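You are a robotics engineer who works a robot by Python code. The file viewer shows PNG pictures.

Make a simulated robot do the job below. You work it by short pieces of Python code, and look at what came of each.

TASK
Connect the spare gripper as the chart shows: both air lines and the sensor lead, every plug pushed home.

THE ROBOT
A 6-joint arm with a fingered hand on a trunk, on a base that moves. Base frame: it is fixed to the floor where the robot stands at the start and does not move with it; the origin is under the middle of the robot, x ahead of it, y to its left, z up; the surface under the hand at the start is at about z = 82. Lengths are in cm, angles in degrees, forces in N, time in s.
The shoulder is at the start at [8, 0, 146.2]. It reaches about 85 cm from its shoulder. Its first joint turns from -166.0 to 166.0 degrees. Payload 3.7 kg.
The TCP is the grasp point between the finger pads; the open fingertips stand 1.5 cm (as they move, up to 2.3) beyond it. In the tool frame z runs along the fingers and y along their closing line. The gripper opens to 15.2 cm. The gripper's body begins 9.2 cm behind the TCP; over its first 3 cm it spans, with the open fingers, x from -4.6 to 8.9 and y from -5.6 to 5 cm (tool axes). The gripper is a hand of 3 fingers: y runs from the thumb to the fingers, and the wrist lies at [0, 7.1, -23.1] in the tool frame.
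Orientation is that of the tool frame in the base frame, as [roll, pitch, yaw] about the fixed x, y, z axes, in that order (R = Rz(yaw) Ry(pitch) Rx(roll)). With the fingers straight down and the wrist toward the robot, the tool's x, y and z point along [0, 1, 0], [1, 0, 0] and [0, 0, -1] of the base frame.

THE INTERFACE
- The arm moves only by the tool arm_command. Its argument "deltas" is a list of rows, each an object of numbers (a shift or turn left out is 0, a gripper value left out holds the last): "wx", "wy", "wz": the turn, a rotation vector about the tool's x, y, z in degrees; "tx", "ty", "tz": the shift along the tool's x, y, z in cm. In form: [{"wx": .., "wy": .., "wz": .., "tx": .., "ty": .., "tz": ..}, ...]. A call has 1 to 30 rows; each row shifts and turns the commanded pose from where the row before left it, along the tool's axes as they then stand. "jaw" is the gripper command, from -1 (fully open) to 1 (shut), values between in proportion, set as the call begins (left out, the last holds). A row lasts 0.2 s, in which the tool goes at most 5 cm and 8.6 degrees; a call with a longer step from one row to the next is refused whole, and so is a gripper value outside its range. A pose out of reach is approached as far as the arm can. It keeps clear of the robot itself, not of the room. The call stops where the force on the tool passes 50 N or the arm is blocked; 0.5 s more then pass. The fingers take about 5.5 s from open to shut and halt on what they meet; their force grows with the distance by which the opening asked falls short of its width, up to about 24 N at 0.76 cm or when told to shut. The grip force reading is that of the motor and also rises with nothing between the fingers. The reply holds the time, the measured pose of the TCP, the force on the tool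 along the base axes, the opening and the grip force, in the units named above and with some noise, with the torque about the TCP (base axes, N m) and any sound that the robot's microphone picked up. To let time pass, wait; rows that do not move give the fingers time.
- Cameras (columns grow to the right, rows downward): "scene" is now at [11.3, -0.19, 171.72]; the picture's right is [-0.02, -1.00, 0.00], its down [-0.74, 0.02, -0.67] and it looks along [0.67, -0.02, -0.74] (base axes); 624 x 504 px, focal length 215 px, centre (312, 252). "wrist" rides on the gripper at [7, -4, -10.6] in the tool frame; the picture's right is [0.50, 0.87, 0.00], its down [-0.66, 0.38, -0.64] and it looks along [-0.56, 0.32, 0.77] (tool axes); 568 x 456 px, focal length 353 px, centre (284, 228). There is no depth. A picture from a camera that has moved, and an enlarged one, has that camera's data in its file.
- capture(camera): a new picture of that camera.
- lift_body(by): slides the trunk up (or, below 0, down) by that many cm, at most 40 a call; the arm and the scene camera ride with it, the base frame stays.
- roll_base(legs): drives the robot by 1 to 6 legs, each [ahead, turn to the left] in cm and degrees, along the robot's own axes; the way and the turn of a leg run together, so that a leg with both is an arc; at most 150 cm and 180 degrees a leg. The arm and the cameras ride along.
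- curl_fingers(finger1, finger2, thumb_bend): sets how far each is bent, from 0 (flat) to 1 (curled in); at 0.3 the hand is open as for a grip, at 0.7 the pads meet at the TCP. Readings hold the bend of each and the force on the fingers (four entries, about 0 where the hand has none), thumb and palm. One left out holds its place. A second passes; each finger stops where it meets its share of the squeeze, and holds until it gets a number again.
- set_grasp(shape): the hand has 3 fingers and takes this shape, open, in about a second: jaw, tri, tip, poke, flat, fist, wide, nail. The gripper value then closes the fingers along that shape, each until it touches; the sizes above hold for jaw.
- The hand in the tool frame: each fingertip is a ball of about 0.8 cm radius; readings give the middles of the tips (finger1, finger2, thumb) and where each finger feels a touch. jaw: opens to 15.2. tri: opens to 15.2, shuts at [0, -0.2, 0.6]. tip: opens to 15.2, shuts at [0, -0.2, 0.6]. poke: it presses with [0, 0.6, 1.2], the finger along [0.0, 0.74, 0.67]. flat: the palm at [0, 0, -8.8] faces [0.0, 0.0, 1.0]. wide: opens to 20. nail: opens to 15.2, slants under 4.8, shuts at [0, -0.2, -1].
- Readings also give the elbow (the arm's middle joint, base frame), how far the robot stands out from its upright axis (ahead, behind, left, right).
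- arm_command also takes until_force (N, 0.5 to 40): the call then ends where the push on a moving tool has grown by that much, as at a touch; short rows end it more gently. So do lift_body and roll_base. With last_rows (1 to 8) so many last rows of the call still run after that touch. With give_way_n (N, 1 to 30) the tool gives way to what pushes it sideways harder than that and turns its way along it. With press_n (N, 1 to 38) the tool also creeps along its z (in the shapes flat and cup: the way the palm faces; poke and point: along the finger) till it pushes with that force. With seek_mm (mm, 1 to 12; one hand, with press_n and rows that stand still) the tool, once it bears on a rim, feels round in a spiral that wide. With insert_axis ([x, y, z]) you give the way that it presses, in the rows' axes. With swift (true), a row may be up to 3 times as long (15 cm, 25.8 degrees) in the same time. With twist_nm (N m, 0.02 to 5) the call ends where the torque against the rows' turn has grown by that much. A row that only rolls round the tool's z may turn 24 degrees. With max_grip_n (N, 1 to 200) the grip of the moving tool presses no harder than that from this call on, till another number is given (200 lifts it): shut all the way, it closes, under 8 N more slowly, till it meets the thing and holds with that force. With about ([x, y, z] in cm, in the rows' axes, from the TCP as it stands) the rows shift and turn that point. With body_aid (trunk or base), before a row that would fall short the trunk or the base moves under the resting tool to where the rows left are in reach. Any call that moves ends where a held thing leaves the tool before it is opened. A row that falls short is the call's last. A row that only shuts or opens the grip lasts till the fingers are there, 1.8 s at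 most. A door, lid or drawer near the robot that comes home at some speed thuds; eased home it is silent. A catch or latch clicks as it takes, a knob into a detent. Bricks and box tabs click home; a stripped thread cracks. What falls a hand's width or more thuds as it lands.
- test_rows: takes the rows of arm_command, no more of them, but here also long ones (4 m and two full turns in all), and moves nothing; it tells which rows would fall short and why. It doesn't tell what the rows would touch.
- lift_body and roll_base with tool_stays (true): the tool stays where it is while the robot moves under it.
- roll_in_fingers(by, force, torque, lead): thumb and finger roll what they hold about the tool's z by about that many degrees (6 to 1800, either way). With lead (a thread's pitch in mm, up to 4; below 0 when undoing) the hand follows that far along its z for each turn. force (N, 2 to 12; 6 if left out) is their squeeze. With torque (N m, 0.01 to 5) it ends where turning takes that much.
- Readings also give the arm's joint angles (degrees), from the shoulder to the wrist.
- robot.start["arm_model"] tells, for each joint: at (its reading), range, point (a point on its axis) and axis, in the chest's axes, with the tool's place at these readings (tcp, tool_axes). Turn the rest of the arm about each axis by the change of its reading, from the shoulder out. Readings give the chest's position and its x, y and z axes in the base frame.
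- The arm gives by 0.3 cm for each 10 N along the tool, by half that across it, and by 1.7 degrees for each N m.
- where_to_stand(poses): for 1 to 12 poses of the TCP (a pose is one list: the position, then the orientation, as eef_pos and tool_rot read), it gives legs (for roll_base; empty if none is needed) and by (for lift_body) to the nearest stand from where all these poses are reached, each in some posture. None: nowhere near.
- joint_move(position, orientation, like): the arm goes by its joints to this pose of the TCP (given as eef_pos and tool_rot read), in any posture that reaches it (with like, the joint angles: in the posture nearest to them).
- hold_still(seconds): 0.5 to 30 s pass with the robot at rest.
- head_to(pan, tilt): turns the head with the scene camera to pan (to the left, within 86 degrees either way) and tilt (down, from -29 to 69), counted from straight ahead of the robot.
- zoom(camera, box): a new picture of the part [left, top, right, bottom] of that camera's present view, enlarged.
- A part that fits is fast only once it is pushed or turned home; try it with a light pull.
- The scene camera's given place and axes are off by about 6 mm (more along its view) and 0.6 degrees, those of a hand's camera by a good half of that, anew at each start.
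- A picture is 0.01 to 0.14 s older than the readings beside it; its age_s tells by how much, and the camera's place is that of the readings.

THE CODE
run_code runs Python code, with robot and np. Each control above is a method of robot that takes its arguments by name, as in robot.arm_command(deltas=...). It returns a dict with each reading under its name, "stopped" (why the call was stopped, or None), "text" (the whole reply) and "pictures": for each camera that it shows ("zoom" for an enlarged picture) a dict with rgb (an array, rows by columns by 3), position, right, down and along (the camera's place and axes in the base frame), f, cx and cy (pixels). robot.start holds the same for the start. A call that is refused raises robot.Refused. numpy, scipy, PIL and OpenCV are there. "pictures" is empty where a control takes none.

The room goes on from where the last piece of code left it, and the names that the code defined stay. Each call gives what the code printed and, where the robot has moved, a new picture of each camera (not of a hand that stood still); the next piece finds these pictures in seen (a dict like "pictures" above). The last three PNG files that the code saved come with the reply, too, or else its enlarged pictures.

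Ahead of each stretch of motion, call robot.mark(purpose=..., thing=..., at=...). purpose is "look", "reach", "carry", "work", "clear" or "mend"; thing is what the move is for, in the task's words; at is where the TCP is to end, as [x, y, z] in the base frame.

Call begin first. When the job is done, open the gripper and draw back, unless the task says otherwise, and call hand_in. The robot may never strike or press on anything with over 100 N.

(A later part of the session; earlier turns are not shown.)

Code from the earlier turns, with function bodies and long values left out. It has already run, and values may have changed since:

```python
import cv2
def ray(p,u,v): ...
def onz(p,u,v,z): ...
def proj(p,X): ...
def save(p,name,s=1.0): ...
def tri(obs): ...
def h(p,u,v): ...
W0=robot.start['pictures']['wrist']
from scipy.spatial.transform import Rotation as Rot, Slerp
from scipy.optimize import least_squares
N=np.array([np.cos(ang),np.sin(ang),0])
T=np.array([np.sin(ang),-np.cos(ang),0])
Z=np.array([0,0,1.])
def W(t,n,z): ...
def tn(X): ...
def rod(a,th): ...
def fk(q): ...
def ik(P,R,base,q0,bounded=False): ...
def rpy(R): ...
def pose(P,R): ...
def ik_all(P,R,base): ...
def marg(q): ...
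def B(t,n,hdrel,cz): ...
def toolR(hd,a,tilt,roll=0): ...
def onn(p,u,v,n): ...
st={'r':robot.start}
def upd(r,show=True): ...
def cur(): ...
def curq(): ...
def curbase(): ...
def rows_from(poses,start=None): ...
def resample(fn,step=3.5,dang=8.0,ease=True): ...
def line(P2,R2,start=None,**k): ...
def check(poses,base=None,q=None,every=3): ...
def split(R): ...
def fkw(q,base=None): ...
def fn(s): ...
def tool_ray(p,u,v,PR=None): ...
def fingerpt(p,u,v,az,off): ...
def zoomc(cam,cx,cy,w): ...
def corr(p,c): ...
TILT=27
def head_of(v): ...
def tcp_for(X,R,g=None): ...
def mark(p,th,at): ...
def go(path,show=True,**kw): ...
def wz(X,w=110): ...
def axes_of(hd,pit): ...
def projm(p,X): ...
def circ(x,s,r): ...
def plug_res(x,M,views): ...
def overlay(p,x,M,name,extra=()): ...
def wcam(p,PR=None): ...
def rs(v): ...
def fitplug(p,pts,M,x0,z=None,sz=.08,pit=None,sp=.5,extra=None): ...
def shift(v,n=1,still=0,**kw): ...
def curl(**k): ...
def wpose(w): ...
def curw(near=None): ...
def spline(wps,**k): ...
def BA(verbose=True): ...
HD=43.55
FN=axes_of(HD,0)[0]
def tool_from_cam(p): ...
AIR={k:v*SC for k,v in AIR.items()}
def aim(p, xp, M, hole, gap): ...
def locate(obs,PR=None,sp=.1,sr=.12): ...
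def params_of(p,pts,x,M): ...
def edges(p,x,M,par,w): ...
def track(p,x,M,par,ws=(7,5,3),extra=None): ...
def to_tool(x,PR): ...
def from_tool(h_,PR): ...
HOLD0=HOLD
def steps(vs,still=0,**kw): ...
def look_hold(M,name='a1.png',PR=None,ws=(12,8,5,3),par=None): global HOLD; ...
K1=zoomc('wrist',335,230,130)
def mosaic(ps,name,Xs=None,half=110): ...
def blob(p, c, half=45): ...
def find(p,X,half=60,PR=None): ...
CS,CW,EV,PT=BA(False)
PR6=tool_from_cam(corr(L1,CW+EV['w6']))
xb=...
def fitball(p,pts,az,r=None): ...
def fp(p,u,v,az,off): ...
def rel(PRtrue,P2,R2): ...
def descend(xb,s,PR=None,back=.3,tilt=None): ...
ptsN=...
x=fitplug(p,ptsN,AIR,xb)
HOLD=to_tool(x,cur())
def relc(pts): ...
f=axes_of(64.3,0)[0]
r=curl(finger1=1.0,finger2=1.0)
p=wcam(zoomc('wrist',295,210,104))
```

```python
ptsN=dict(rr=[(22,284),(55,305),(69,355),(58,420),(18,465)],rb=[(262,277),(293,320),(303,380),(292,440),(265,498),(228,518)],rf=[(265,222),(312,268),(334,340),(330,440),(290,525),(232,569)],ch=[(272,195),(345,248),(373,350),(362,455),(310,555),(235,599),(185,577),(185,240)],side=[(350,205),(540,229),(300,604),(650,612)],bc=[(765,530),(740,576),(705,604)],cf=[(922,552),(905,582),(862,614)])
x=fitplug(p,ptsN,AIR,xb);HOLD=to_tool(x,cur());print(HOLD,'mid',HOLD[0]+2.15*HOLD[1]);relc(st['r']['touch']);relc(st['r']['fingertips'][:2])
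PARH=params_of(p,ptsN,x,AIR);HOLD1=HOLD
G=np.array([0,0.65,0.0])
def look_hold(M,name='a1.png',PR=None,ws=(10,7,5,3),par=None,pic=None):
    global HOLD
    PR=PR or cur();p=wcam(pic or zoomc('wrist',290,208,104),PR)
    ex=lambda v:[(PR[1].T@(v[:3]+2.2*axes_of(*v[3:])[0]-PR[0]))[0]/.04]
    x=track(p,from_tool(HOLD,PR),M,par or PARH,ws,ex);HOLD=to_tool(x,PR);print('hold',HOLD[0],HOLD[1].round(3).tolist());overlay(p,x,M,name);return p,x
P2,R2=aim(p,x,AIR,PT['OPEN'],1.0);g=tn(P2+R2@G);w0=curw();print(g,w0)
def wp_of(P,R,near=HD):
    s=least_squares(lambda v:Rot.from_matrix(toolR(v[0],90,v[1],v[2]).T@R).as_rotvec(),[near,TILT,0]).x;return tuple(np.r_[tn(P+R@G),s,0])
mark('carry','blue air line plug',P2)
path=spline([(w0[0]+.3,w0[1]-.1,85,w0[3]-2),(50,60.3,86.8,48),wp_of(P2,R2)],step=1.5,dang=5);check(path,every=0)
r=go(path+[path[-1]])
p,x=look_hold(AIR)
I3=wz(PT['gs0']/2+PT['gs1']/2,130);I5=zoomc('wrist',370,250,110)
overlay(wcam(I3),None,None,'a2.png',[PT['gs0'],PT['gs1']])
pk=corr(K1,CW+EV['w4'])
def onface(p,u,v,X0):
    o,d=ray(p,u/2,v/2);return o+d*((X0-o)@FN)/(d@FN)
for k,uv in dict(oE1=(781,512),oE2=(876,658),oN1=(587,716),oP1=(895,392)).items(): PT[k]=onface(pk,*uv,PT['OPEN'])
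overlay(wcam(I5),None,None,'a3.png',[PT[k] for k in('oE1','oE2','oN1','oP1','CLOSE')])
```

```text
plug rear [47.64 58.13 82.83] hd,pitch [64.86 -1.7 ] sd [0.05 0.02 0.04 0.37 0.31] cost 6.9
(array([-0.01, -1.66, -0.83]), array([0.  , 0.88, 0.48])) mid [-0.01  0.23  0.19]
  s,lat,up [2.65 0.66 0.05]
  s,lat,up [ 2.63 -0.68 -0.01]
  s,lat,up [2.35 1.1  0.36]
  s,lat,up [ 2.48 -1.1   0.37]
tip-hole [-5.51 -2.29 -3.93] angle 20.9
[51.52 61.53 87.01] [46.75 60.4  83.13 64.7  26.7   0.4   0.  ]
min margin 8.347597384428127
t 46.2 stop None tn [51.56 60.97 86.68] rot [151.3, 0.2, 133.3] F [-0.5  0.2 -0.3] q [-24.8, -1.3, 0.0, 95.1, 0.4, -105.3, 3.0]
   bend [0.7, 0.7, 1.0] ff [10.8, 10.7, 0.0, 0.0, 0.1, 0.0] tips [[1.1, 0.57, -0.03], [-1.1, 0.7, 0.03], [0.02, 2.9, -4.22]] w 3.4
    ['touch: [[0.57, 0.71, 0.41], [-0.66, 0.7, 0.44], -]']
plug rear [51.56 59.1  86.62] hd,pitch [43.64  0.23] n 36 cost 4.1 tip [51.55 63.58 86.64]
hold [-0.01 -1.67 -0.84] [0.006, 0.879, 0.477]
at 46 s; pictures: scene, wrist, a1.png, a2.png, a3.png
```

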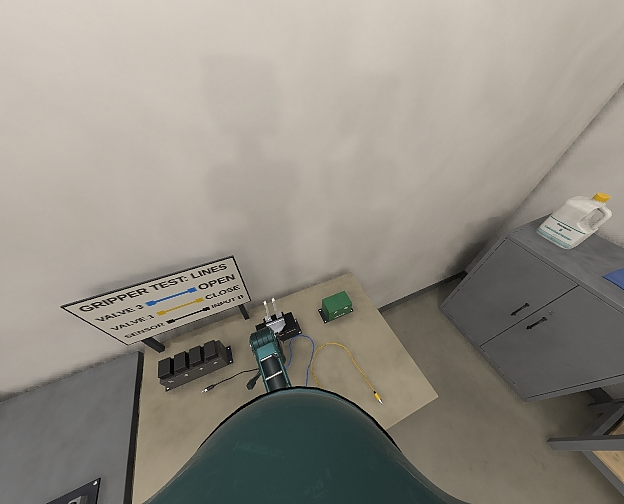

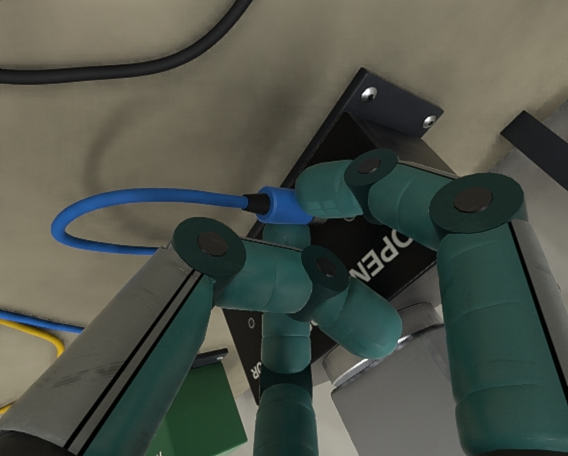

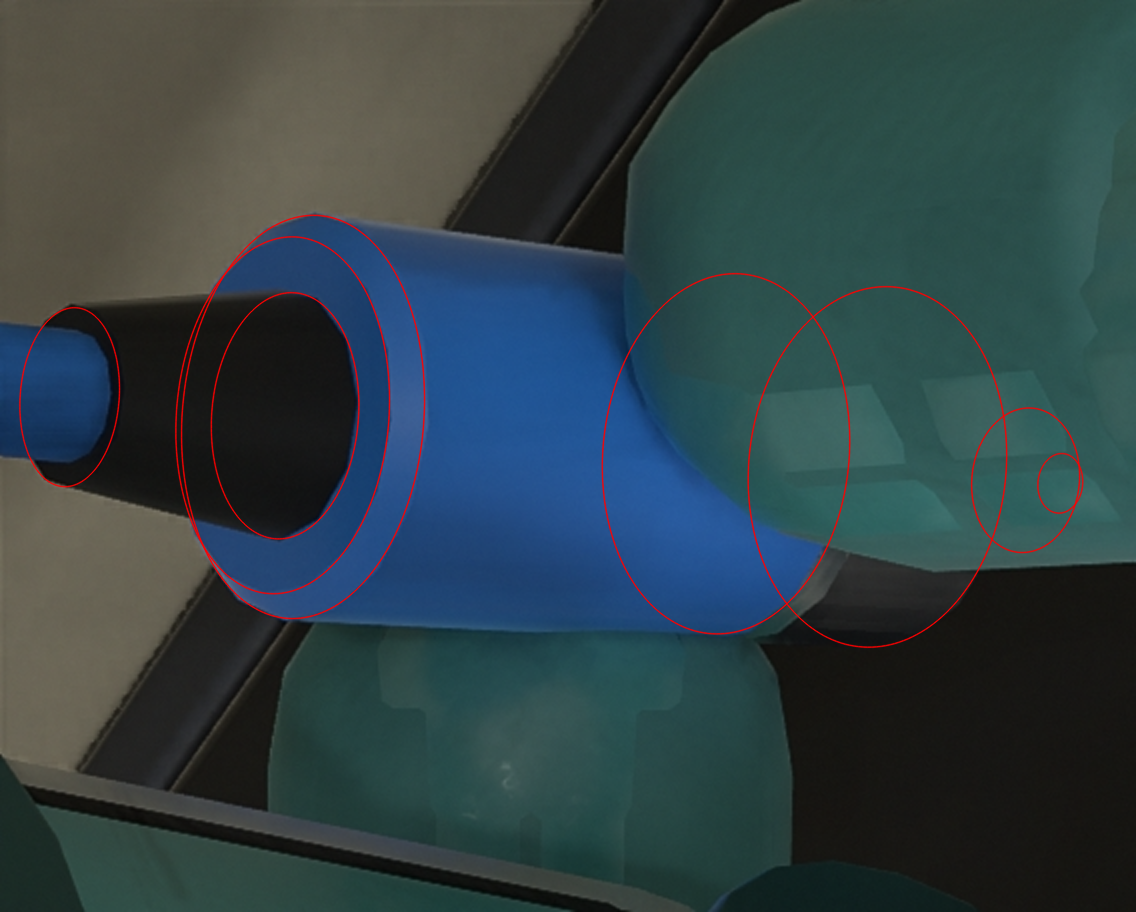

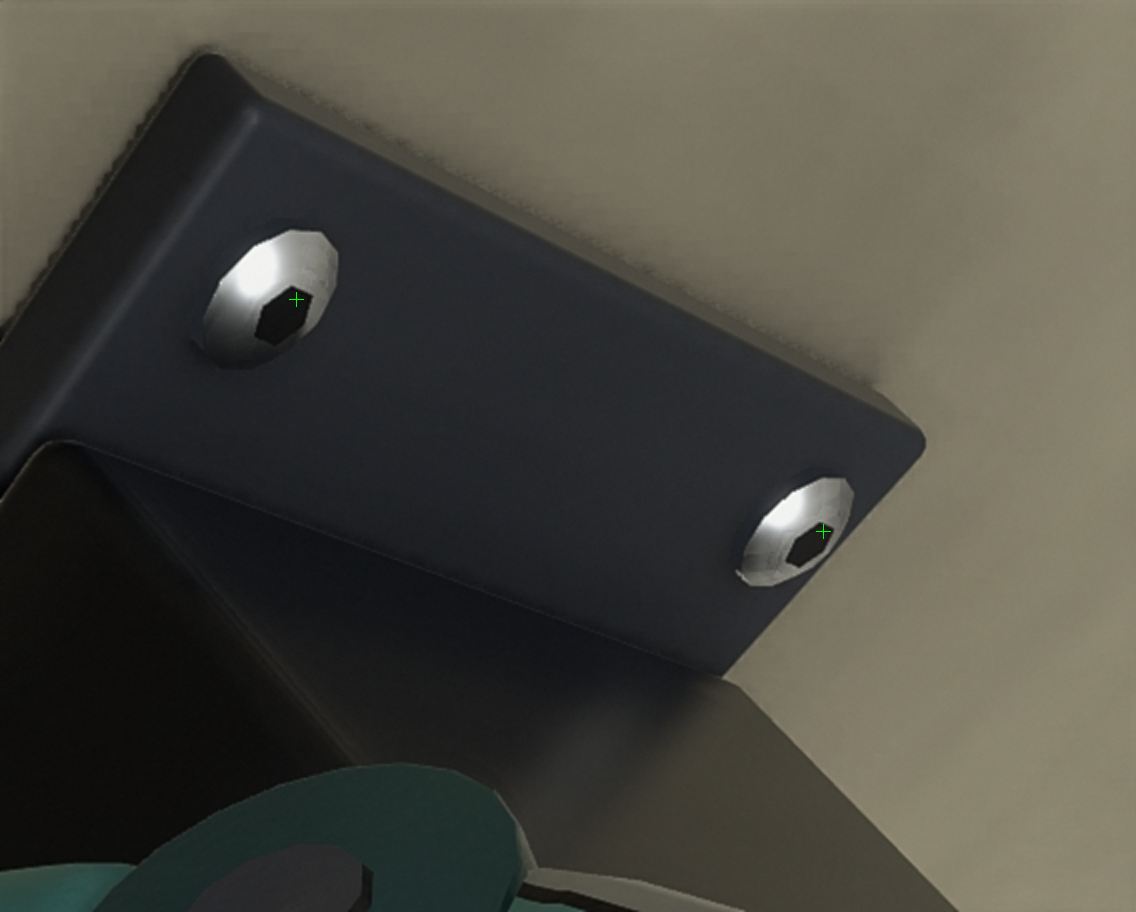

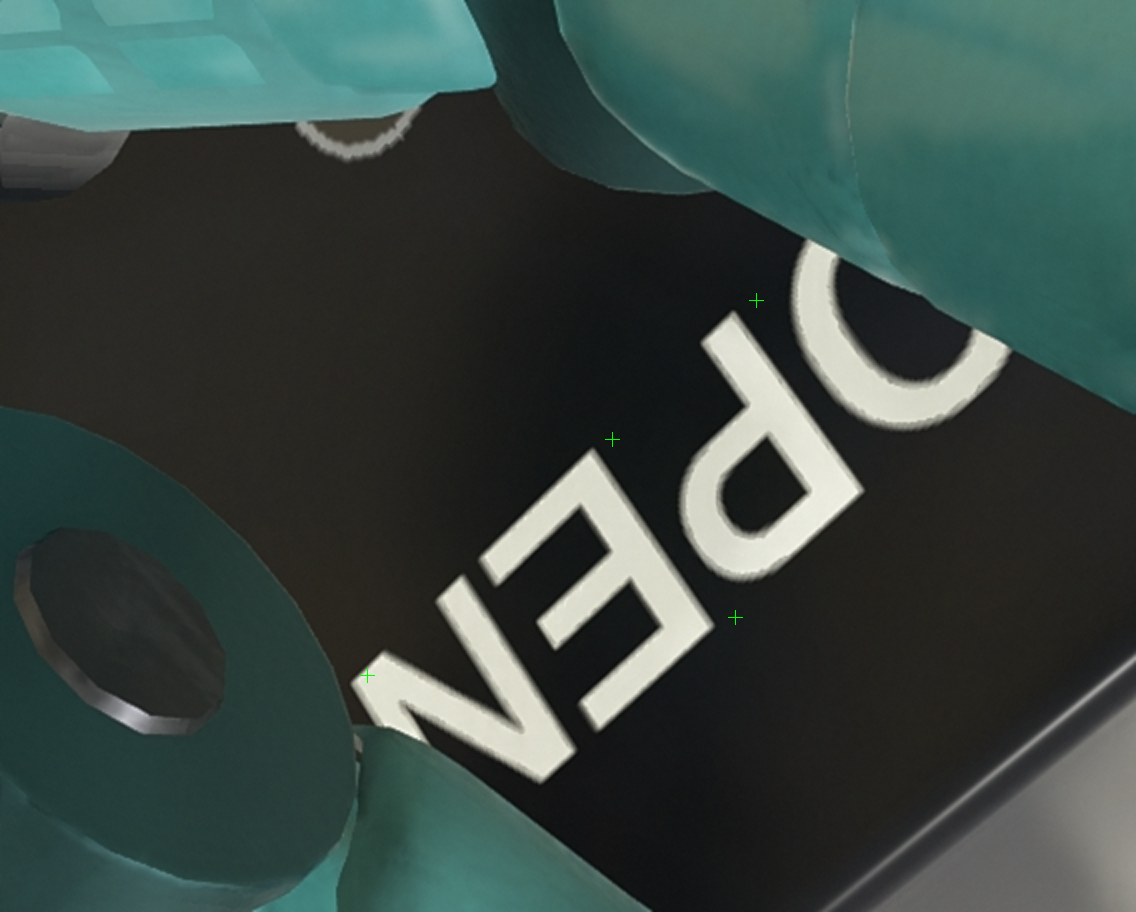

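```python
PRl=locate([(I3,(283,316),PT['gs0']),(I3,(809,545),PT['gs1']),(I5,(593,448),PT['oE1']),(I5,(714,627),PT['oE2']),(I5,(351,682),PT['oN1']),(I5,(734,310),PT['oP1'])])
def aimh(PR,M,hole,gap,square=True):
    x=from_tool(HOLD,PR)
    if square: return aim(wcam(W0,PR),x,M,hole,gap)
    d=x[:3]+M['tip'][0]*axes_of(*x[3:])[0]-hole;print('tip-hole',tn(d),'angles',x[3]-HD,x[4]);return d
d=aimh(PRl,AIR,PT['OPEN'],0,False);lat=-(d-(d@FN)*FN);gap=-(d@FN)
mark('work','blue air line plug into OPEN',cur()[0]+(gap+1)*FN)
r=steps([lat+(gap-.3)/2*FN,(gap-.3)/2*FN,.15*FN,.1*FN,.1*FN,.1*FN],still=3)
def rematch(obs,PR0):
    # find earlier-marked features again in new enlarged pictures by template matching
    out=[];new={}
    for p0,uv,X in obs:
        if id(p0) not in new:
            Xs=[o[2] for o in obs if o[0] is p0];new[id(p0)]=wz(np.mean(Xs,0),568*352.8/p0['f'])
        p1=new[id(p0)];a,b=wcam(p0,PR0),wcam(p1);e1,e2=(T,Z) if X[2]>83.5 else (T,N)
        J=lambda q:np.c_[proj(q,X+.1*e1)-proj(q,X),proj(q,X+.1*e2)-proj(q,X)]
        A=J(a)@np.linalg.inv(J(b));c0=np.array(uv)/2-.25;hw=22
        g0=cv2.cvtColor(p0['rgb'],cv2.COLOR_RGB2GRAY).astype(np.float32);g1=cv2.cvtColor(p1['rgb'],cv2.COLOR_RGB2GRAY).astype(np.float32)
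        tp=cv2.warpAffine(g0,np.c_[A,c0-A@[hw,hw]],(2*hw+1,2*hw+1),flags=cv2.INTER_LINEAR|cv2.WARP_INVERSE_MAP)
        c1=np.round(proj(b,X));sw=26;win=cv2.getRectSubPix(g1,(2*(hw+sw)+1,)*2,(float(c1[0]),float(c1[1])))
        m=cv2.resize(cv2.matchTemplate(win,tp,cv2.TM_CCOEFF_NORMED),None,fx=5,fy=5,interpolation=cv2.INTER_CUBIC);_,sc,_,ij=cv2.minMaxLoc(m)
        if sc>.9: out.append((p1,(c1+(np.array(ij)-2)/5-sw+.25)*2,X))
    print('matched',len(out),'of',len(obs));return out
REF=[(I3,(283,316),PT['gs0']),(I3,(809,545),PT['gs1']),(I5,(593,448),PT['oE1']),(I5,(714,627),PT['oE2']),(I5,(734,310),PT['oP1'])];PRref=PRl
def status(M,hole):
    global PRl
    PRl=locate(rematch(REF,PRref));p,x=look_hold(M,PR=PRl);return aimh(PRl,M,PT[hole],0,False)
d=status(AIR,'OPEN')
```

```text
locate [-0.11 -0.03  0.04] [-0.05  0.02  0.04] cost 1.1
tip-hole [-0.08 -1.04  0.04] angles 0.1298873186659648 0.1826222075375164
t 48.1 stop None tn [51.68 62.17 86.63] rot [151.4, 0.2, 133.4] F [-0.07 -0.21  0.  ] q [-24.6, 0.6, 0.0, 92.9, 0.3, -104.9, 2.7]
   bend [0.7, 0.7, 1.0] ff [11.2, 10.7, 0.0, 0.1, 0.1, 0.1] tips [[1.1, 0.57, -0.03], [-1.1, 0.7, 0.03], [0.02, 2.9, -4.22]] w 3.35
    ['mean force: [-0.84, -0.09, -0.02]', 'touch: [[0.65, 0.7, 0.42], [-0.61, 0.64, 0.43], -]'] [-0.51 -0.67 -0.02]
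matched 5 of 5
locate [-0.16 -0.14  0.02] [-0.04  0.02  0.04] cost 2.8
plug rear [51.53 60.13 86.58] hd,pitch [44.24  1.12] n 36 cost 4.6 tip [51.47 64.61 86.66]
hold [-0.01 -1.71 -0.84] [0.014, 0.887, 0.461]
tip-hole [-0.05  0.02  0.03] angles 0.6909657149132897 1.1203624613942105
at 48 s; pictures: scene, wrist, a1.png
```

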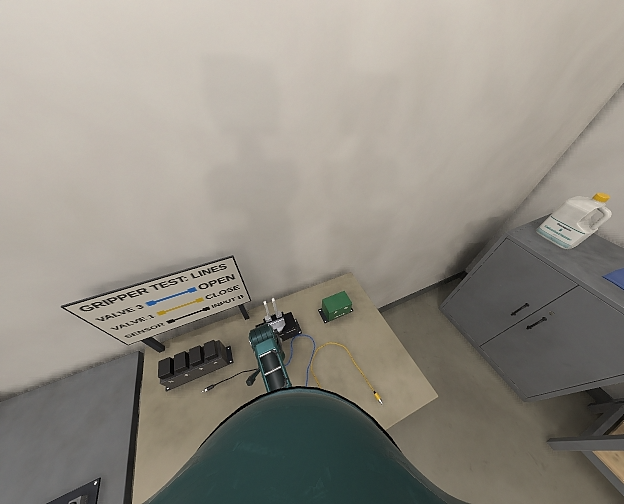

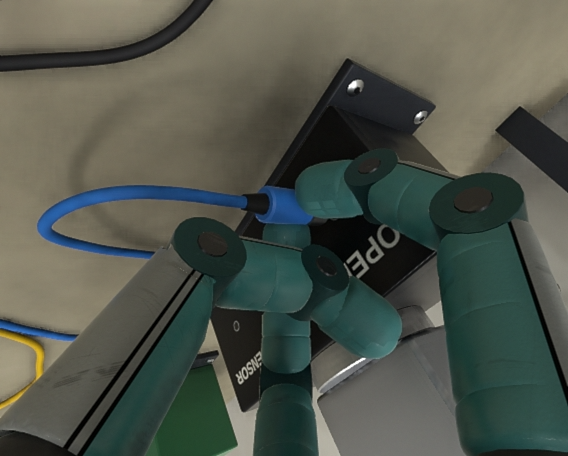

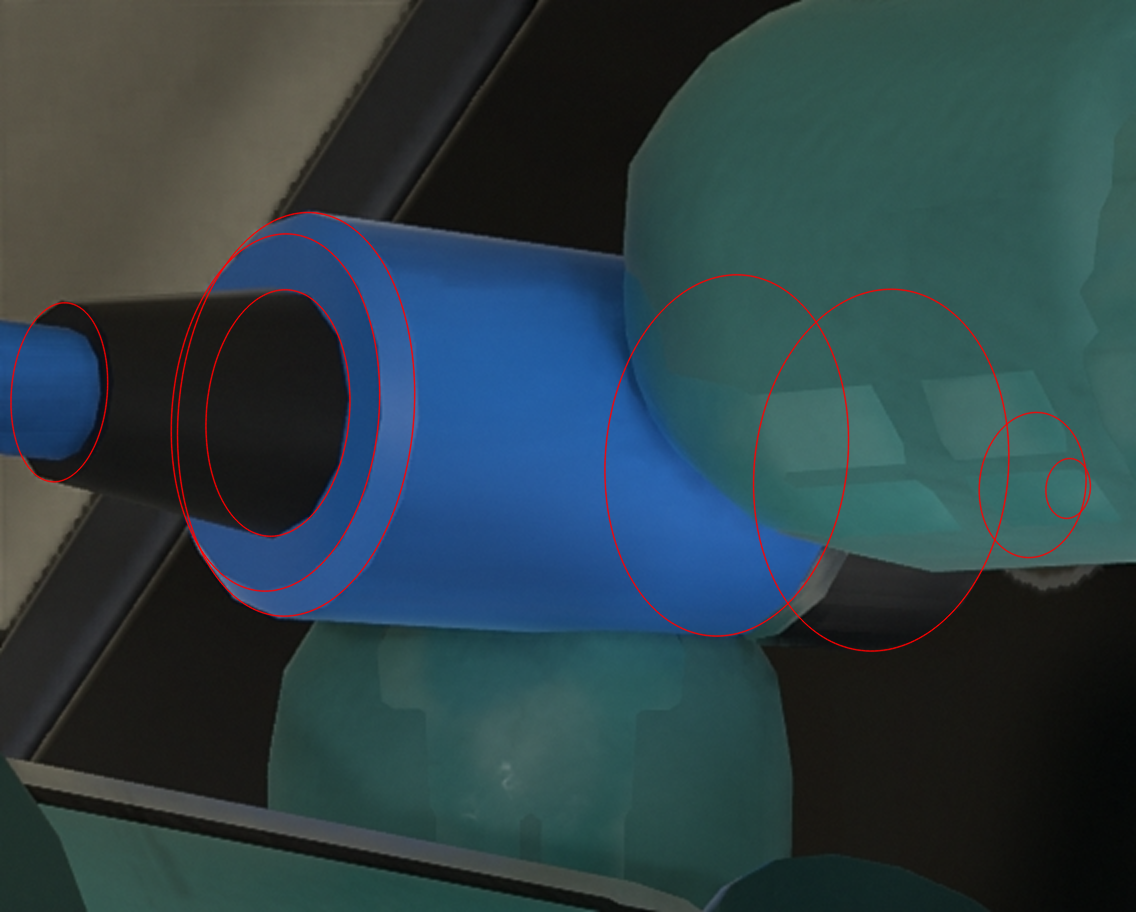

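```python
r=steps([.08*FN]*5,still=3,until_force=7)
d=status(AIR,'OPEN')
```

```text
t 50.0 stop None tn [51.61 62.29 86.67] rot [151.6, 0.3, 133.5] F [-1.02 -4.41  0.4 ] q [-24.6, 1.2, 0.0, 92.2, 0.3, -105.0, 2.5]
   bend [0.7, 0.7, 1.0] ff [12.9, 11.7, 0.0, 0.0, 0.0, 0.0] tips [[1.1, 0.57, -0.03], [-1.1, 0.7, 0.03], [0.02, 2.9, -4.22]] w 3.36
    ['mean force: [-3.89, -1.83, -0.17]', 'touch: [[0.65, 0.65, 0.53], [-0.77, 0.72, 0.35], -]'] [-1.35 -4.08 -0.17]
matched 5 of 5
locate [-0.1  -0.05 -0.01] [0.02 0.01 0.01] cost 0.8
plug rear [51.52 60.31 86.6 ] hd,pitch [44.27  1.03] n 36 cost 4.3 tip [51.46 64.78 86.68]
hold [-0.01 -1.73 -0.86] [0.013, 0.888, 0.46]
tip-hole [-0.06  0.2   0.04] angles 0.7221079178781906 1.0341081348103507
at 50 s; pictures: scene, wrist, a1.png
```

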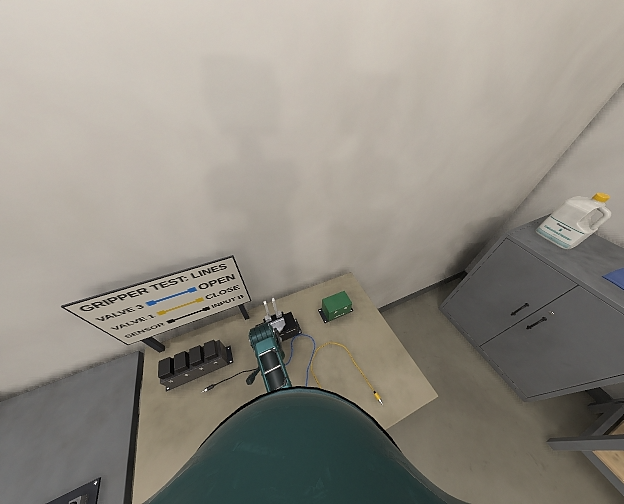

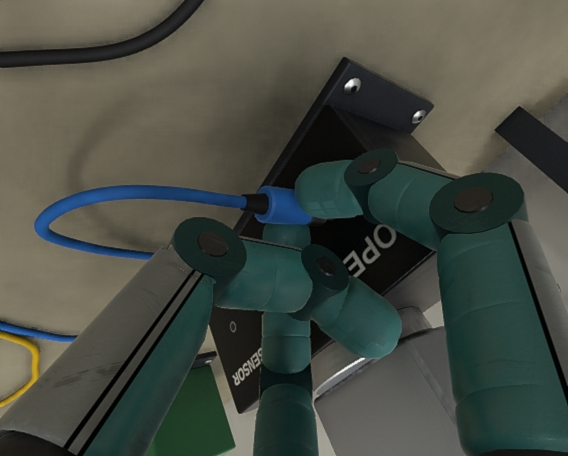

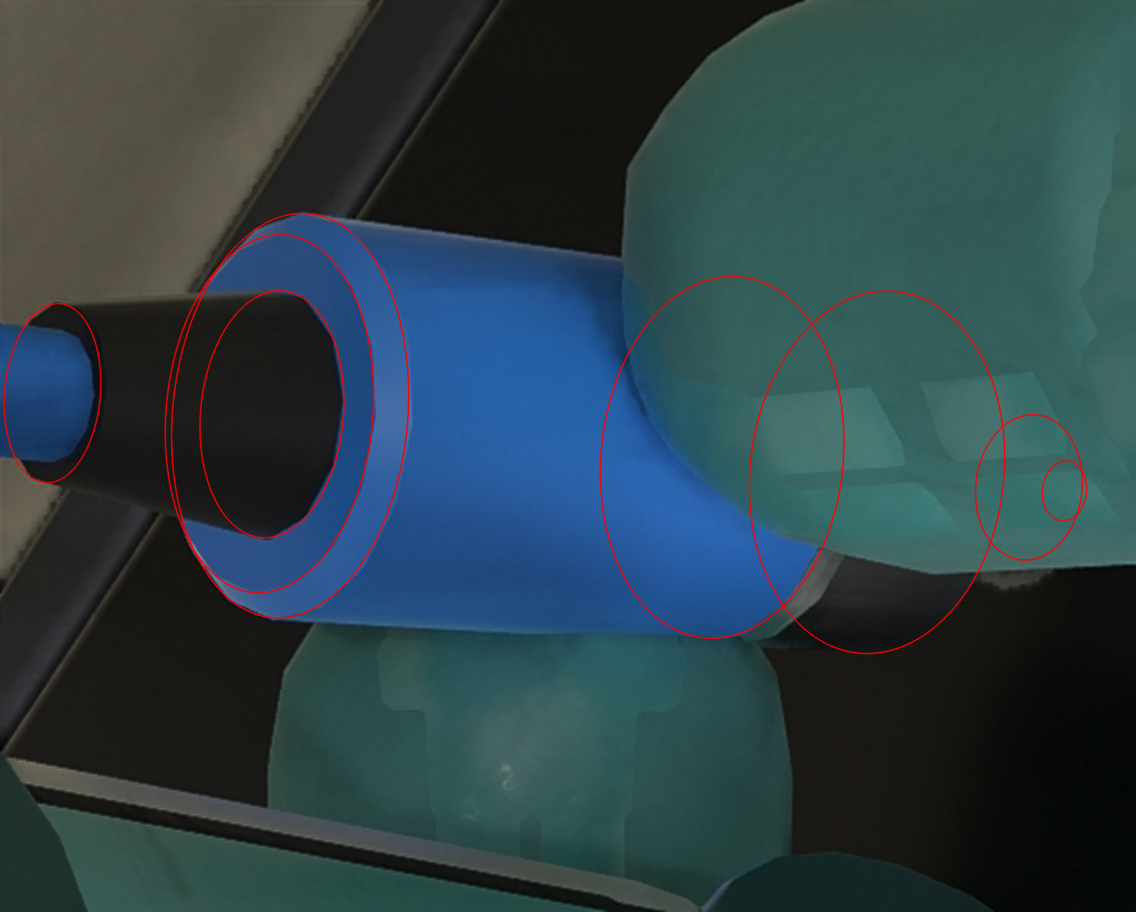

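```python
r=steps([.1*FN-.02*T]*2+[.1*FN]*4,still=3,until_force=8)
d=status(AIR,'OPEN')
```

```text
t 52.0 stop None tn [51.51 62.62 86.58] rot [151.9, 0.3, 133.4] F [-1.07 -7.67 -0.6 ] q [-24.6, 1.9, 0.0, 91.3, 0.3, -105.1, 2.6]
   bend [0.7, 0.7, 1.0] ff [15.2, 14.5, 0.0, 0.1, 0.0, 0.0] tips [[1.1, 0.57, -0.03], [-1.1, 0.7, 0.03], [0.02, 2.9, -4.22]] w 3.34
    ['mean force: [-5.96, -4.62, -0.69]', 'touch: [[0.59, 0.72, 0.48], [-0.67, 0.66, 0.36], -]'] [-0.75 -7.5  -0.69]
matched 5 of 5
locate [-0.01 -0.11  0.07] [ 0.06 -0.    0.01] cost 1.3
plug rear [51.5  60.53 86.64] hd,pitch [44.16  0.51] n 36 cost 5.1 tip [51.45 65.   86.68]
hold [ 0.   -1.75 -0.93] [0.013, 0.886, 0.464]
tip-hole [-0.07  0.42  0.05] angles 0.6148897570234553 0.5069523044997264
at 52 s; pictures: scene, wrist, a1.png
```

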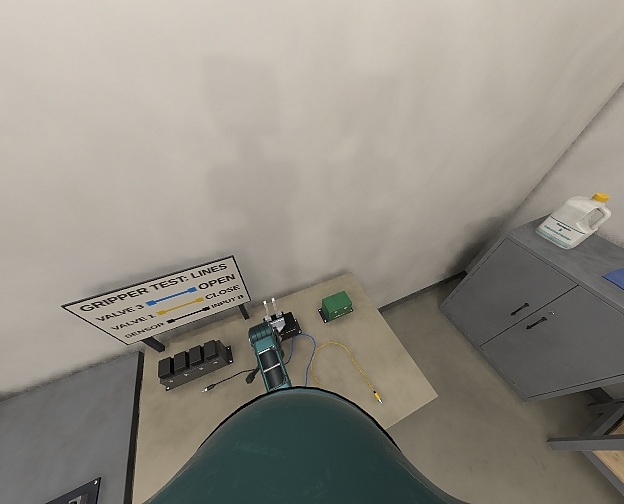

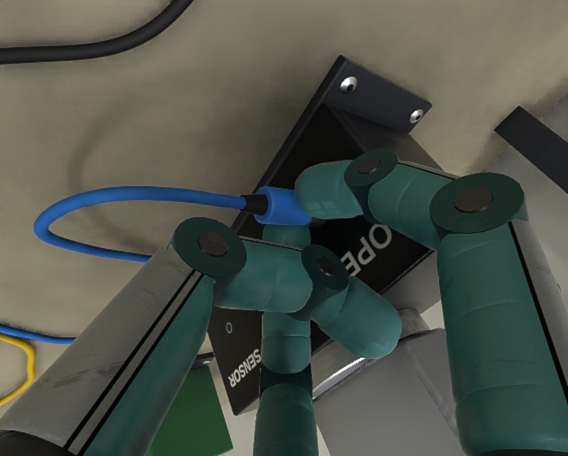

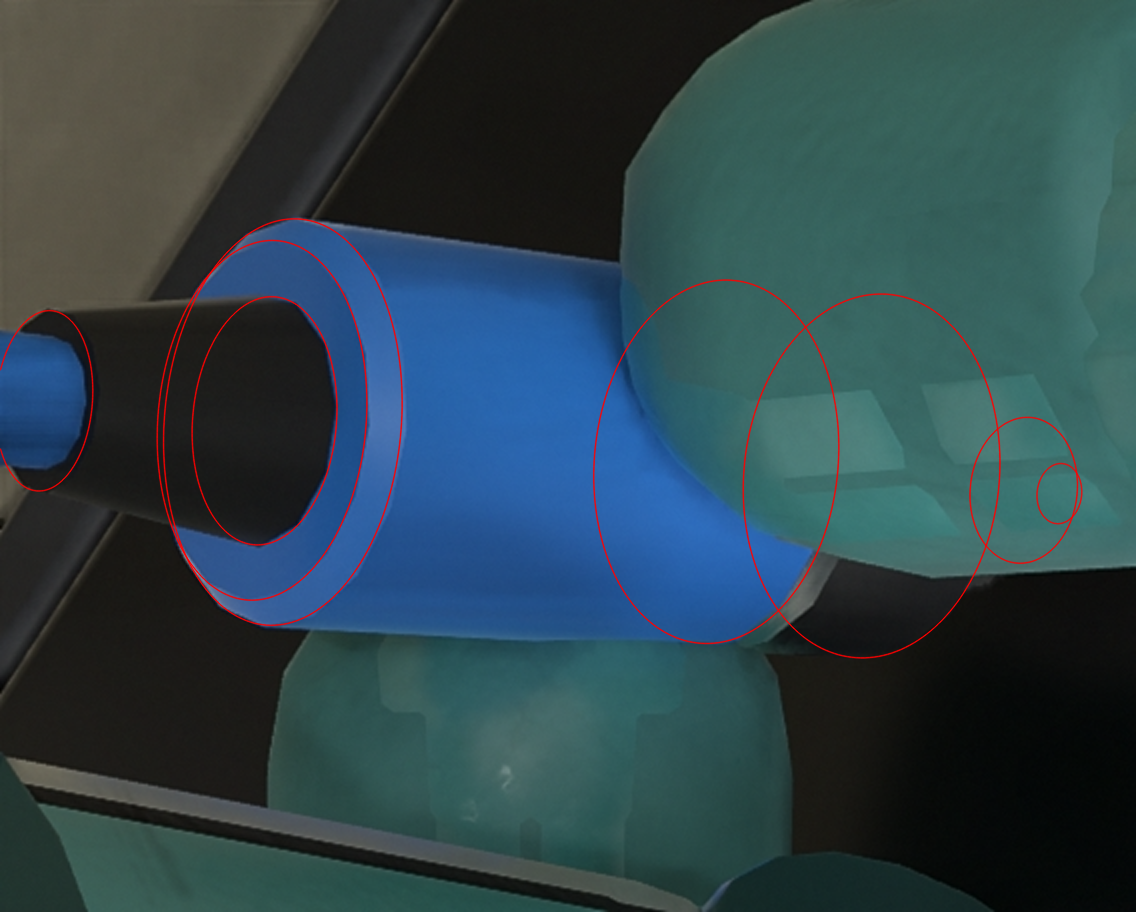

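```python
r=steps([.12*FN-.005*Z]*9,still=3,until_force=10)
d=status(AIR,'OPEN')
```

```text
t 55.3 stop stopped in row 12: the force on the tool changed by as much as was asked; the commanded pose now lies on the row's line, as far along as the tool got tn [51.61 62.96 86.36] rot [152.0, 0.3, 133.2] F [ 0.25 -3.95  1.  ] q [-24.6, 2.7, 0.0, 90.1, 0.4, -104.9, 2.9]
   bend [0.7, 0.7, 1.0] ff [14.7, 14.9, 0.0, 0.0, 0.1, 0.1] tips [[1.1, 0.57, -0.03], [-1.1, 0.7, 0.03], [-0.01, 2.91, -4.31]] w 3.4
    ['mean force: [-13.33, -10.78, 0.06]', 'touch: [[0.66, 0.6, 0.27], [-0.58, 0.7, 0.24], -]', 'heard: snap', "stopped in row 12: the force on the tool changed by as much as was asked; the commanded pose now lies on the row's line, as far along as the tool got"] [ -1.36 -17.09   0.06]
matched 5 of 5
locate [-0.09 -0.07  0.13] [0.   0.02 0.01] cost 1.8
plug rear [51.48 60.9  86.35] hd,pitch [43.64  4.37] n 36 cost 5.5 tip [51.47 65.36 86.69]
hold [ 0.03 -1.83 -0.81] [0.007, 0.916, 0.401]
tip-hole [-0.05  0.78  0.05] angles 0.09024125510196512 4.37077314840958
at 55 s; pictures: scene, wrist, a1.png
```

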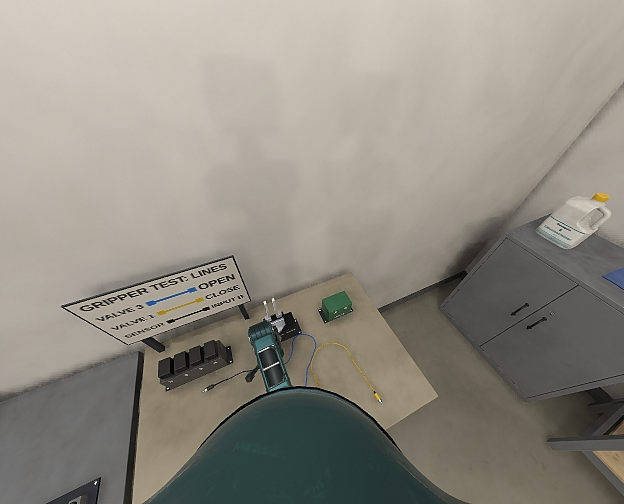

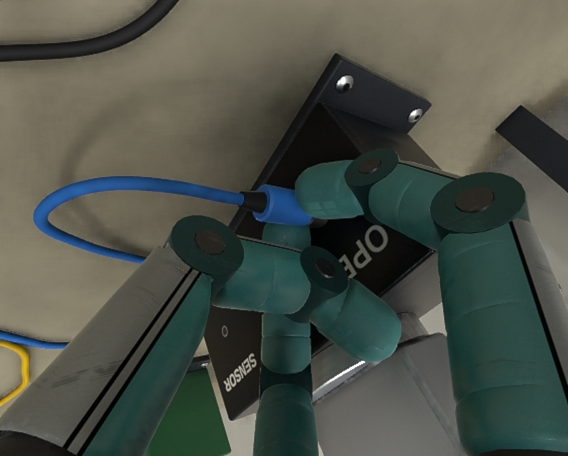

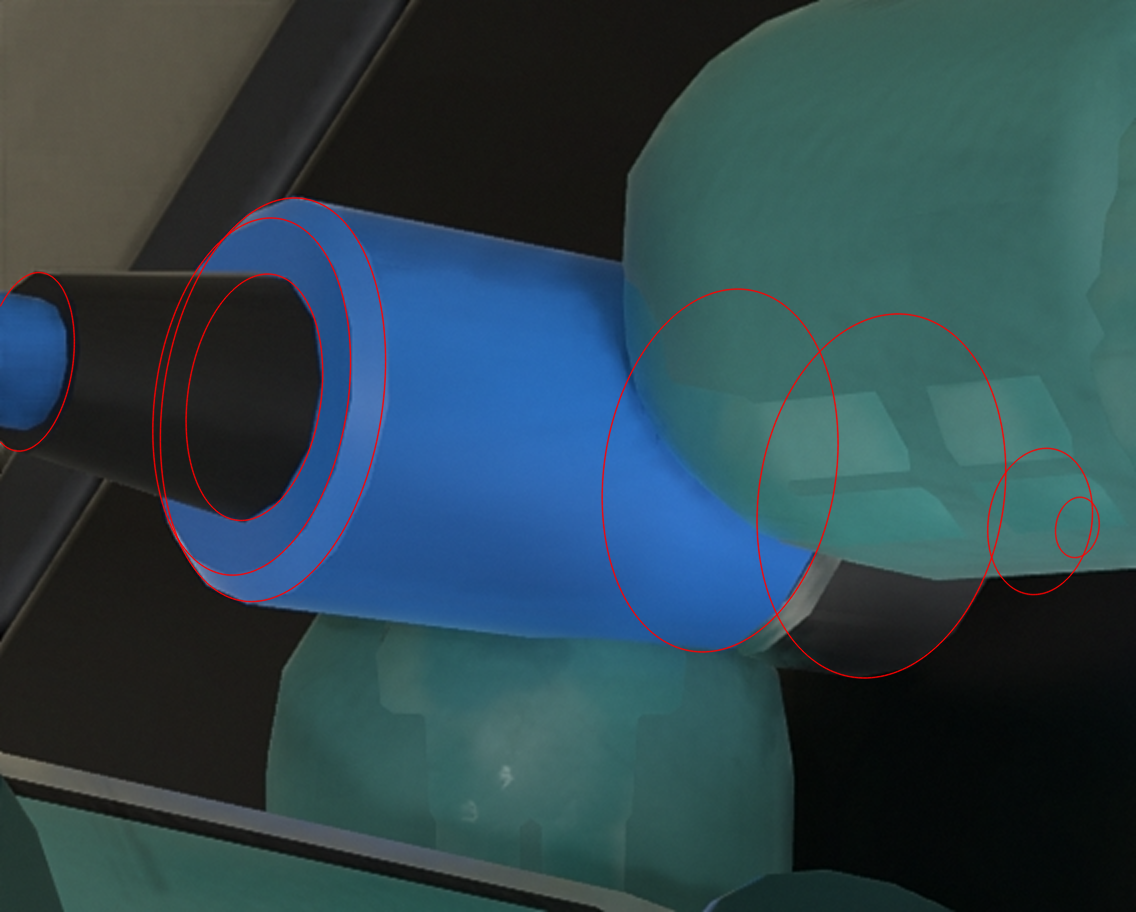

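```python
r=steps([.1*FN+.06*Z]*2+[.13*FN+.01*Z]*5,still=3)
d=status(AIR,'OPEN')
```

```text
t 57.3 stop None tn [51.61 62.98 86.38] rot [152.6, 0.2, 133.3] F [ -0.94 -18.27  -0.4 ] q [-24.5, 3.4, 0.0, 89.2, 0.4, -105.3, 2.9]
   bend [0.7, 0.7, 1.0] ff [20.8, 22.4, 0.0, 0.0, 0.1, 0.1] tips [[1.08, 0.59, -0.06], [-1.17, 0.67, 0.0], [-0.01, 2.91, -4.31]] w 3.45
    ['mean force: [-13.45, -11.77, -0.2]', 'touch: [[0.64, 0.68, 0.3], [-0.59, 0.72, 0.3], -]'] [ -0.72 -17.86  -0.2 ]
matched 5 of 5
locate [-0.07 -0.04  0.12] [ 0.   -0.   -0.04] cost 1.9
plug rear [51.5  60.92 86.39] hd,pitch [43.76  3.61] n 36 cost 5.5 tip [51.48 65.39 86.67]
hold [ 0.03 -1.84 -0.82] [0.008, 0.915, 0.403]
tip-hole [-0.03  0.81  0.04] angles 0.20600535315060853 3.608082341892555
at 57 s; pictures: scene, wrist, a1.png
```

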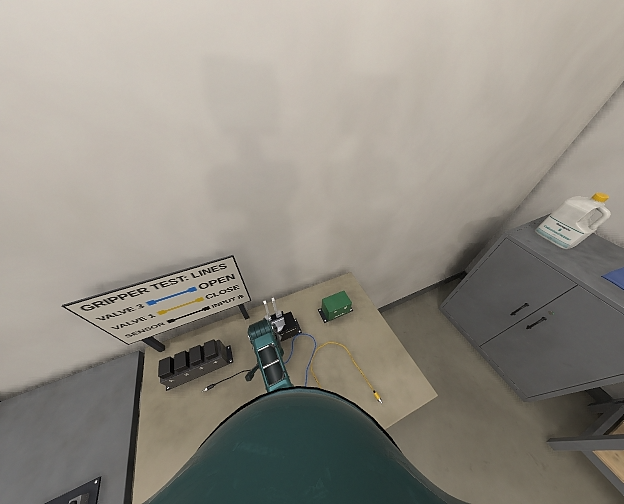

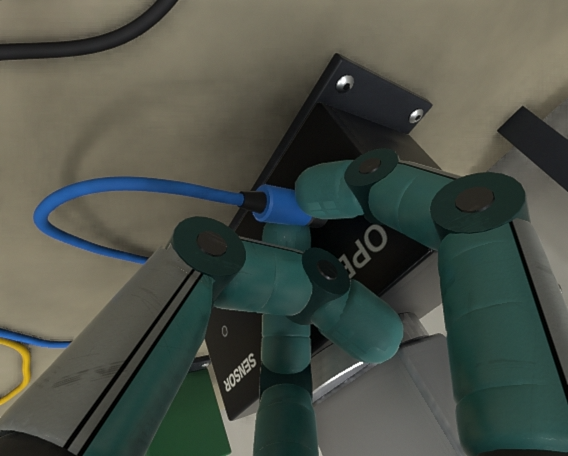

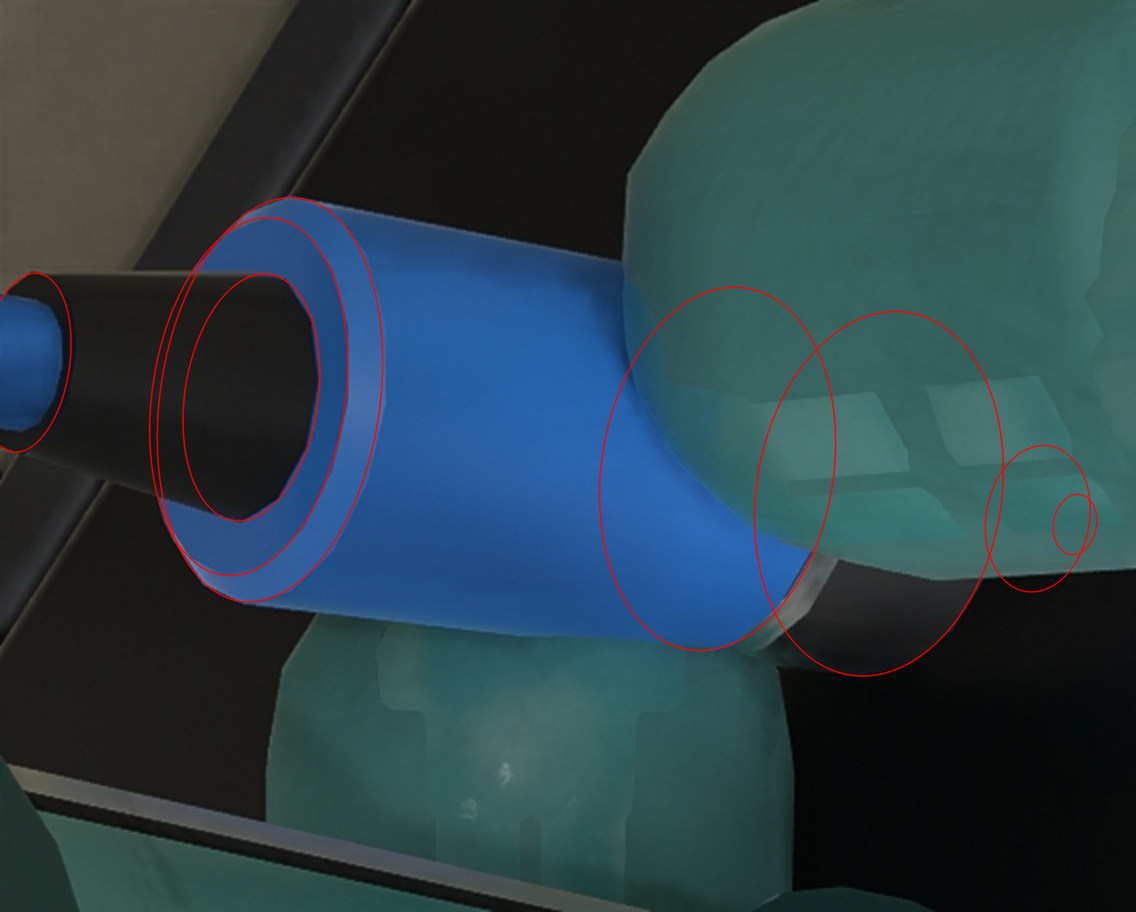

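```python
r=steps([-.3*FN]*3+[-.15*FN,-.13*FN,-.1*FN],still=3)
d=status(AIR,'OPEN')
```

```text
t 59.3 stop None tn [51.52 62.99 86.6 ] rot [152.1, 0.3, 133.3] F [-0.79  0.62 -1.2 ] q [-24.5, 2.3, 0.0, 90.9, 0.3, -105.3, 2.7]
   bend [0.7, 0.7, 1.0] ff [13.3, 11.2, 0.0, 0.1, 0.0, 0.1] tips [[1.06, 0.63, 0.04], [-1.16, 0.67, -0.03], [-0.01, 2.91, -4.31]] w 3.46
    ['mean force: [0.16, 1.63, -1.91]', 'touch: [[0.59, 0.75, 0.35], [-0.64, 0.66, 0.3], -]'] [-1.07  1.24 -1.91]
matched 5 of 5
locate [ 0.01 -0.16  0.01] [0.04 0.01 0.01] cost 1.5
plug rear [51.51 60.89 86.58] hd,pitch [44.1   1.26] n 36 cost 4.8 tip [51.46 65.37 86.68]
hold [ 0.02 -1.74 -0.88] [0.014, 0.894, 0.449]
tip-hole [-0.06  0.78  0.04] angles 0.554974125270391 1.2620167644116391
at 59 s; pictures: scene, wrist, a1.png
```

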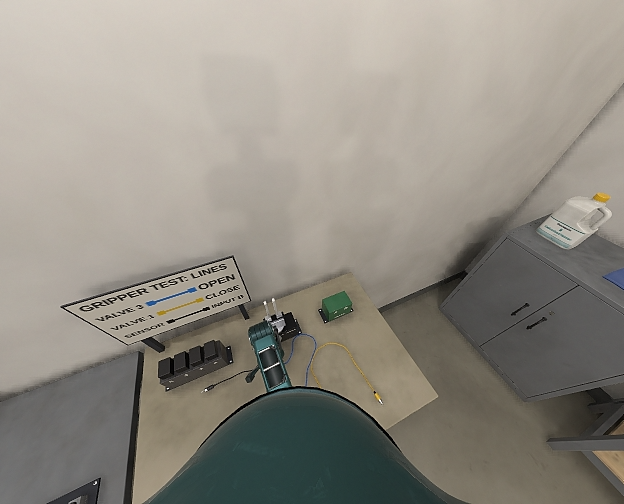

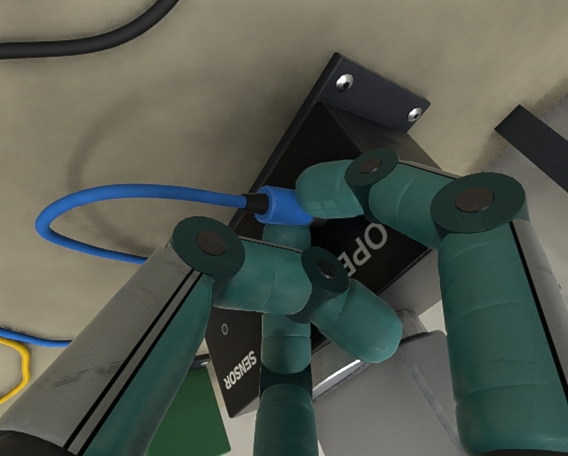

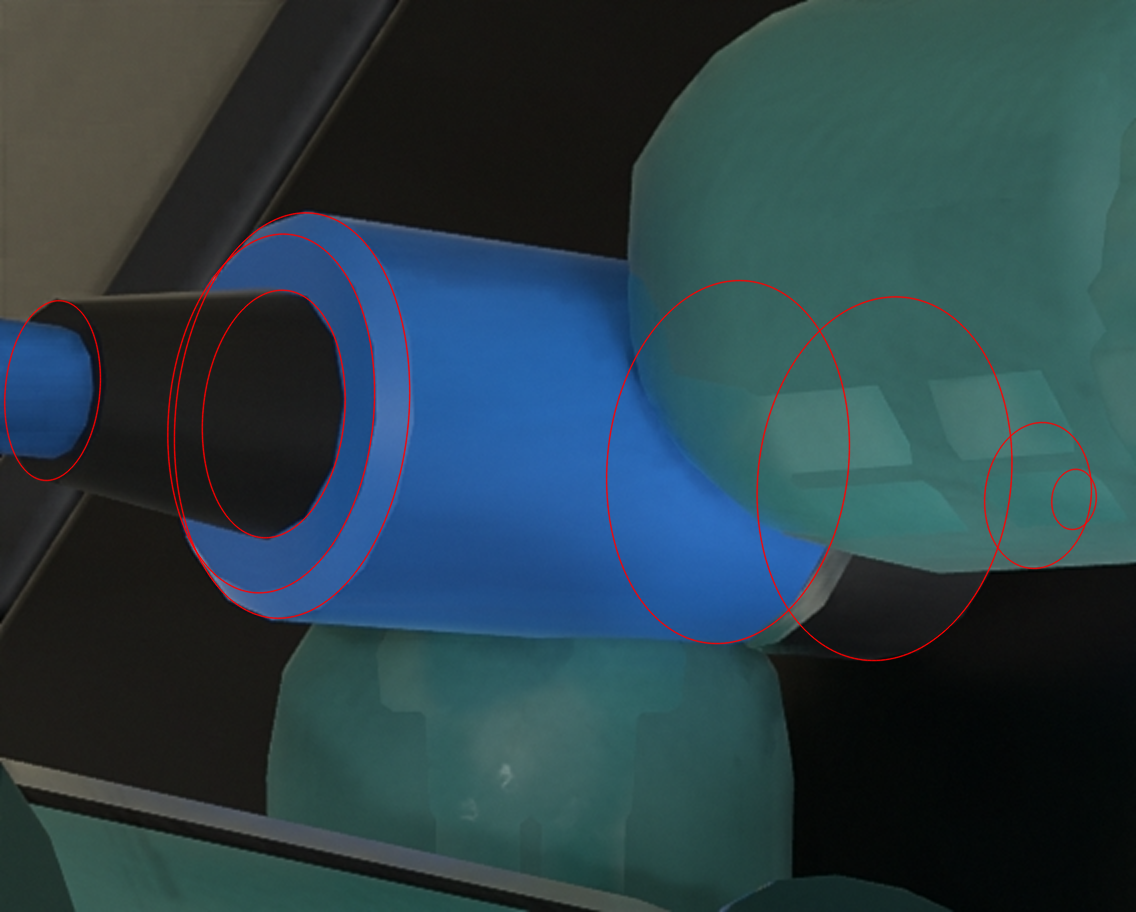

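```python
r=steps([-.15*FN-.05*Z],still=2)
mark('clear','blue air line plug',cur()[0]-2*FN+3*Z)
r=curl(finger1=0.635,finger2=0.635)
def handpts(b):
    # rough outline of the hand (tool frame): points with radii
    rt=np.interp(b,[.53,.57,.6,.62,.7],[4.1,3.3,2.85,2.48,1.3]);rd=np.interp(b,[.53,.57,.6,.62,.7],[5.4,4.77,4.35,4.06,3.4]);rk=np.interp(b,[.53,.57,.6,.62,.7],[6.2,5.8,5.5,5.3,5.0]);o=[]
    for az in (30,150):
        e=np.array([np.cos(np.radians(az)),np.sin(np.radians(az)),0])
        for r_,z_,ra in [(rt,.6,.95),(rd,-1.3,1.05),(rk,-4.6,1.2),(4,-8.9,1.3)]: o.append(np.r_[r_*e+z_*Z,ra])
    o+=[[0,-2.8,-4.5,1.1],[0,3,-4.1,.95],[0,-4,-8.9,1.3],[7.4,-4.3,-11,1.6]]+[[4.8*np.cos(a),5.1*np.sin(a),z_,0] for a in np.arange(0,6.28,.52) for z_ in (-9.2,-14)]+[[0,7.1,-23.1,5.2]]
    return np.array(o,float)
BOX=[((14.9,64.6,82),(35.4,72,90.8)),((16,65.2,90),(34.4,71,94.5)),((48.9,64.6,82),(63.7,72,90.8)),((53,65,90),(59.6,71,92)),((53,66.4,90),(59.6,70.5,100)),((54,67.6,100),(58.6,69,110)),((77.8,64.6,82),(88.6,72,90.8)),((7,78.5,82),(51,81,123))]
def clear(path,b,show=True):
    H=handpts(b);best=(99,)
    for i,(P,R) in enumerate(path):
        X=(P+H[:,:3]@R.T)@np.c_[T,N,Z]
        for j,(lo,hi) in enumerate(BOX):
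            dd=np.linalg.norm(np.maximum(0,np.maximum(np.array(lo)-X,X-np.array(hi))),axis=1)-H[:,3]
            if dd.min()<best[0]: best=(round(float(dd.min()),2),i,j,int(dd.argmin()))
    if show: print('clearance,row,box,point',best)
    return best[0]
d=PT['k1t']-PT['k1r'];hk=head_of(d);f,l,u=axes_of(hk,0);g=tn(PT['k1r']+1.8*f+1.5*l);print(hk,g)
w0=curw()
path=spline([(w0[0],w0[1]-1.0,w0[2]+1.6,w0[3]),(47,59.5,90,62,TILT,0,4),(36,57.5,89,122,TILT,0,3),(g[0],g[1]-.3,85.6,hk+7)],step=2.5,dang=8.2)
check(path,every=0);clear(path[2:],.635);clear(path[-1:],.56)
mark('reach','sensor lead plug',path[-1][0]-2.5*Z)
r=go(path)
G1=wz(PT['k1r']+2.3*f,150);save(G1,'a1.png',2)
def sz(X,w):
    u=proj(corr(robot.capture(camera='scene')['pictures']['scene'],CS),X);return zoomc('scene',u[0],u[1],w)
save(sz(PT['OPEN']-2*FN,40),'a2.png',1.5)
```

```text
t 60.0 stop None tn [51.51 62.95 86.61] rot [151.9, 0.2, 133.3] F [-0.19  4.45 -0.8 ] q [-24.6, 2.1, 0.0, 91.2, 0.3, -105.1, 2.8]
   bend [0.7, 0.7, 1.0] ff [11.5, 10.3, 0.0, 0.0, 0.1, 0.0] tips [[1.06, 0.63, 0.04], [-1.16, 0.67, -0.03], [0.02, 2.76, -4.33]] w 3.45
    ['mean force: [3.15, 3.01, -0.47]', 'touch: [[0.62, 0.75, 0.48], [-0.57, 0.7, 0.29], -]'] [-0.02  4.36 -0.47]
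t 61.2 stop None tn [51.47 62.7  86.52] rot [152.0, 0.3, 133.2] F [-0.2  -0.36  0.3 ] q [-24.7, 1.8, 0.0, 91.4, 0.4, -105.3, 2.8]
   bend [0.64, 0.65, 0.99] ff [0.0, 0.0, 0.1, 0.0, 0.1, 0.0] tips [[1.84, 0.96, 0.5], [-1.66, 1.01, 0.55], [0.03, 2.95, -4.08]] w 3.7
    None 0.0
142.38217717473543 [28.84 58.07 82.76]
min margin 4.249219213244885
clearance,row,box,point (1.17, 13, 0, 6)
clearance,row,box,point (0.71, 0, 0, 6)
t 65.0 stop None tn [29.51 57.77 85.52] rot [152.8, -0.2, -120.8] F [-0.47 -0.93  0.5 ] q [-53.1, 13.5, 0.0, 74.1, -12.3, -91.2, -74.6]
   bend [0.63, 0.63, 1.0] ff [0.0, 0.0, 0.0, 0.0, 0.0, 0.1] tips [[1.91, 1.08, 0.73], [-1.93, 1.06, 0.58], [0.03, 2.95, -4.08]] w 3.82
at 65 s; pictures: scene, wrist, a1.png, a2.png
```

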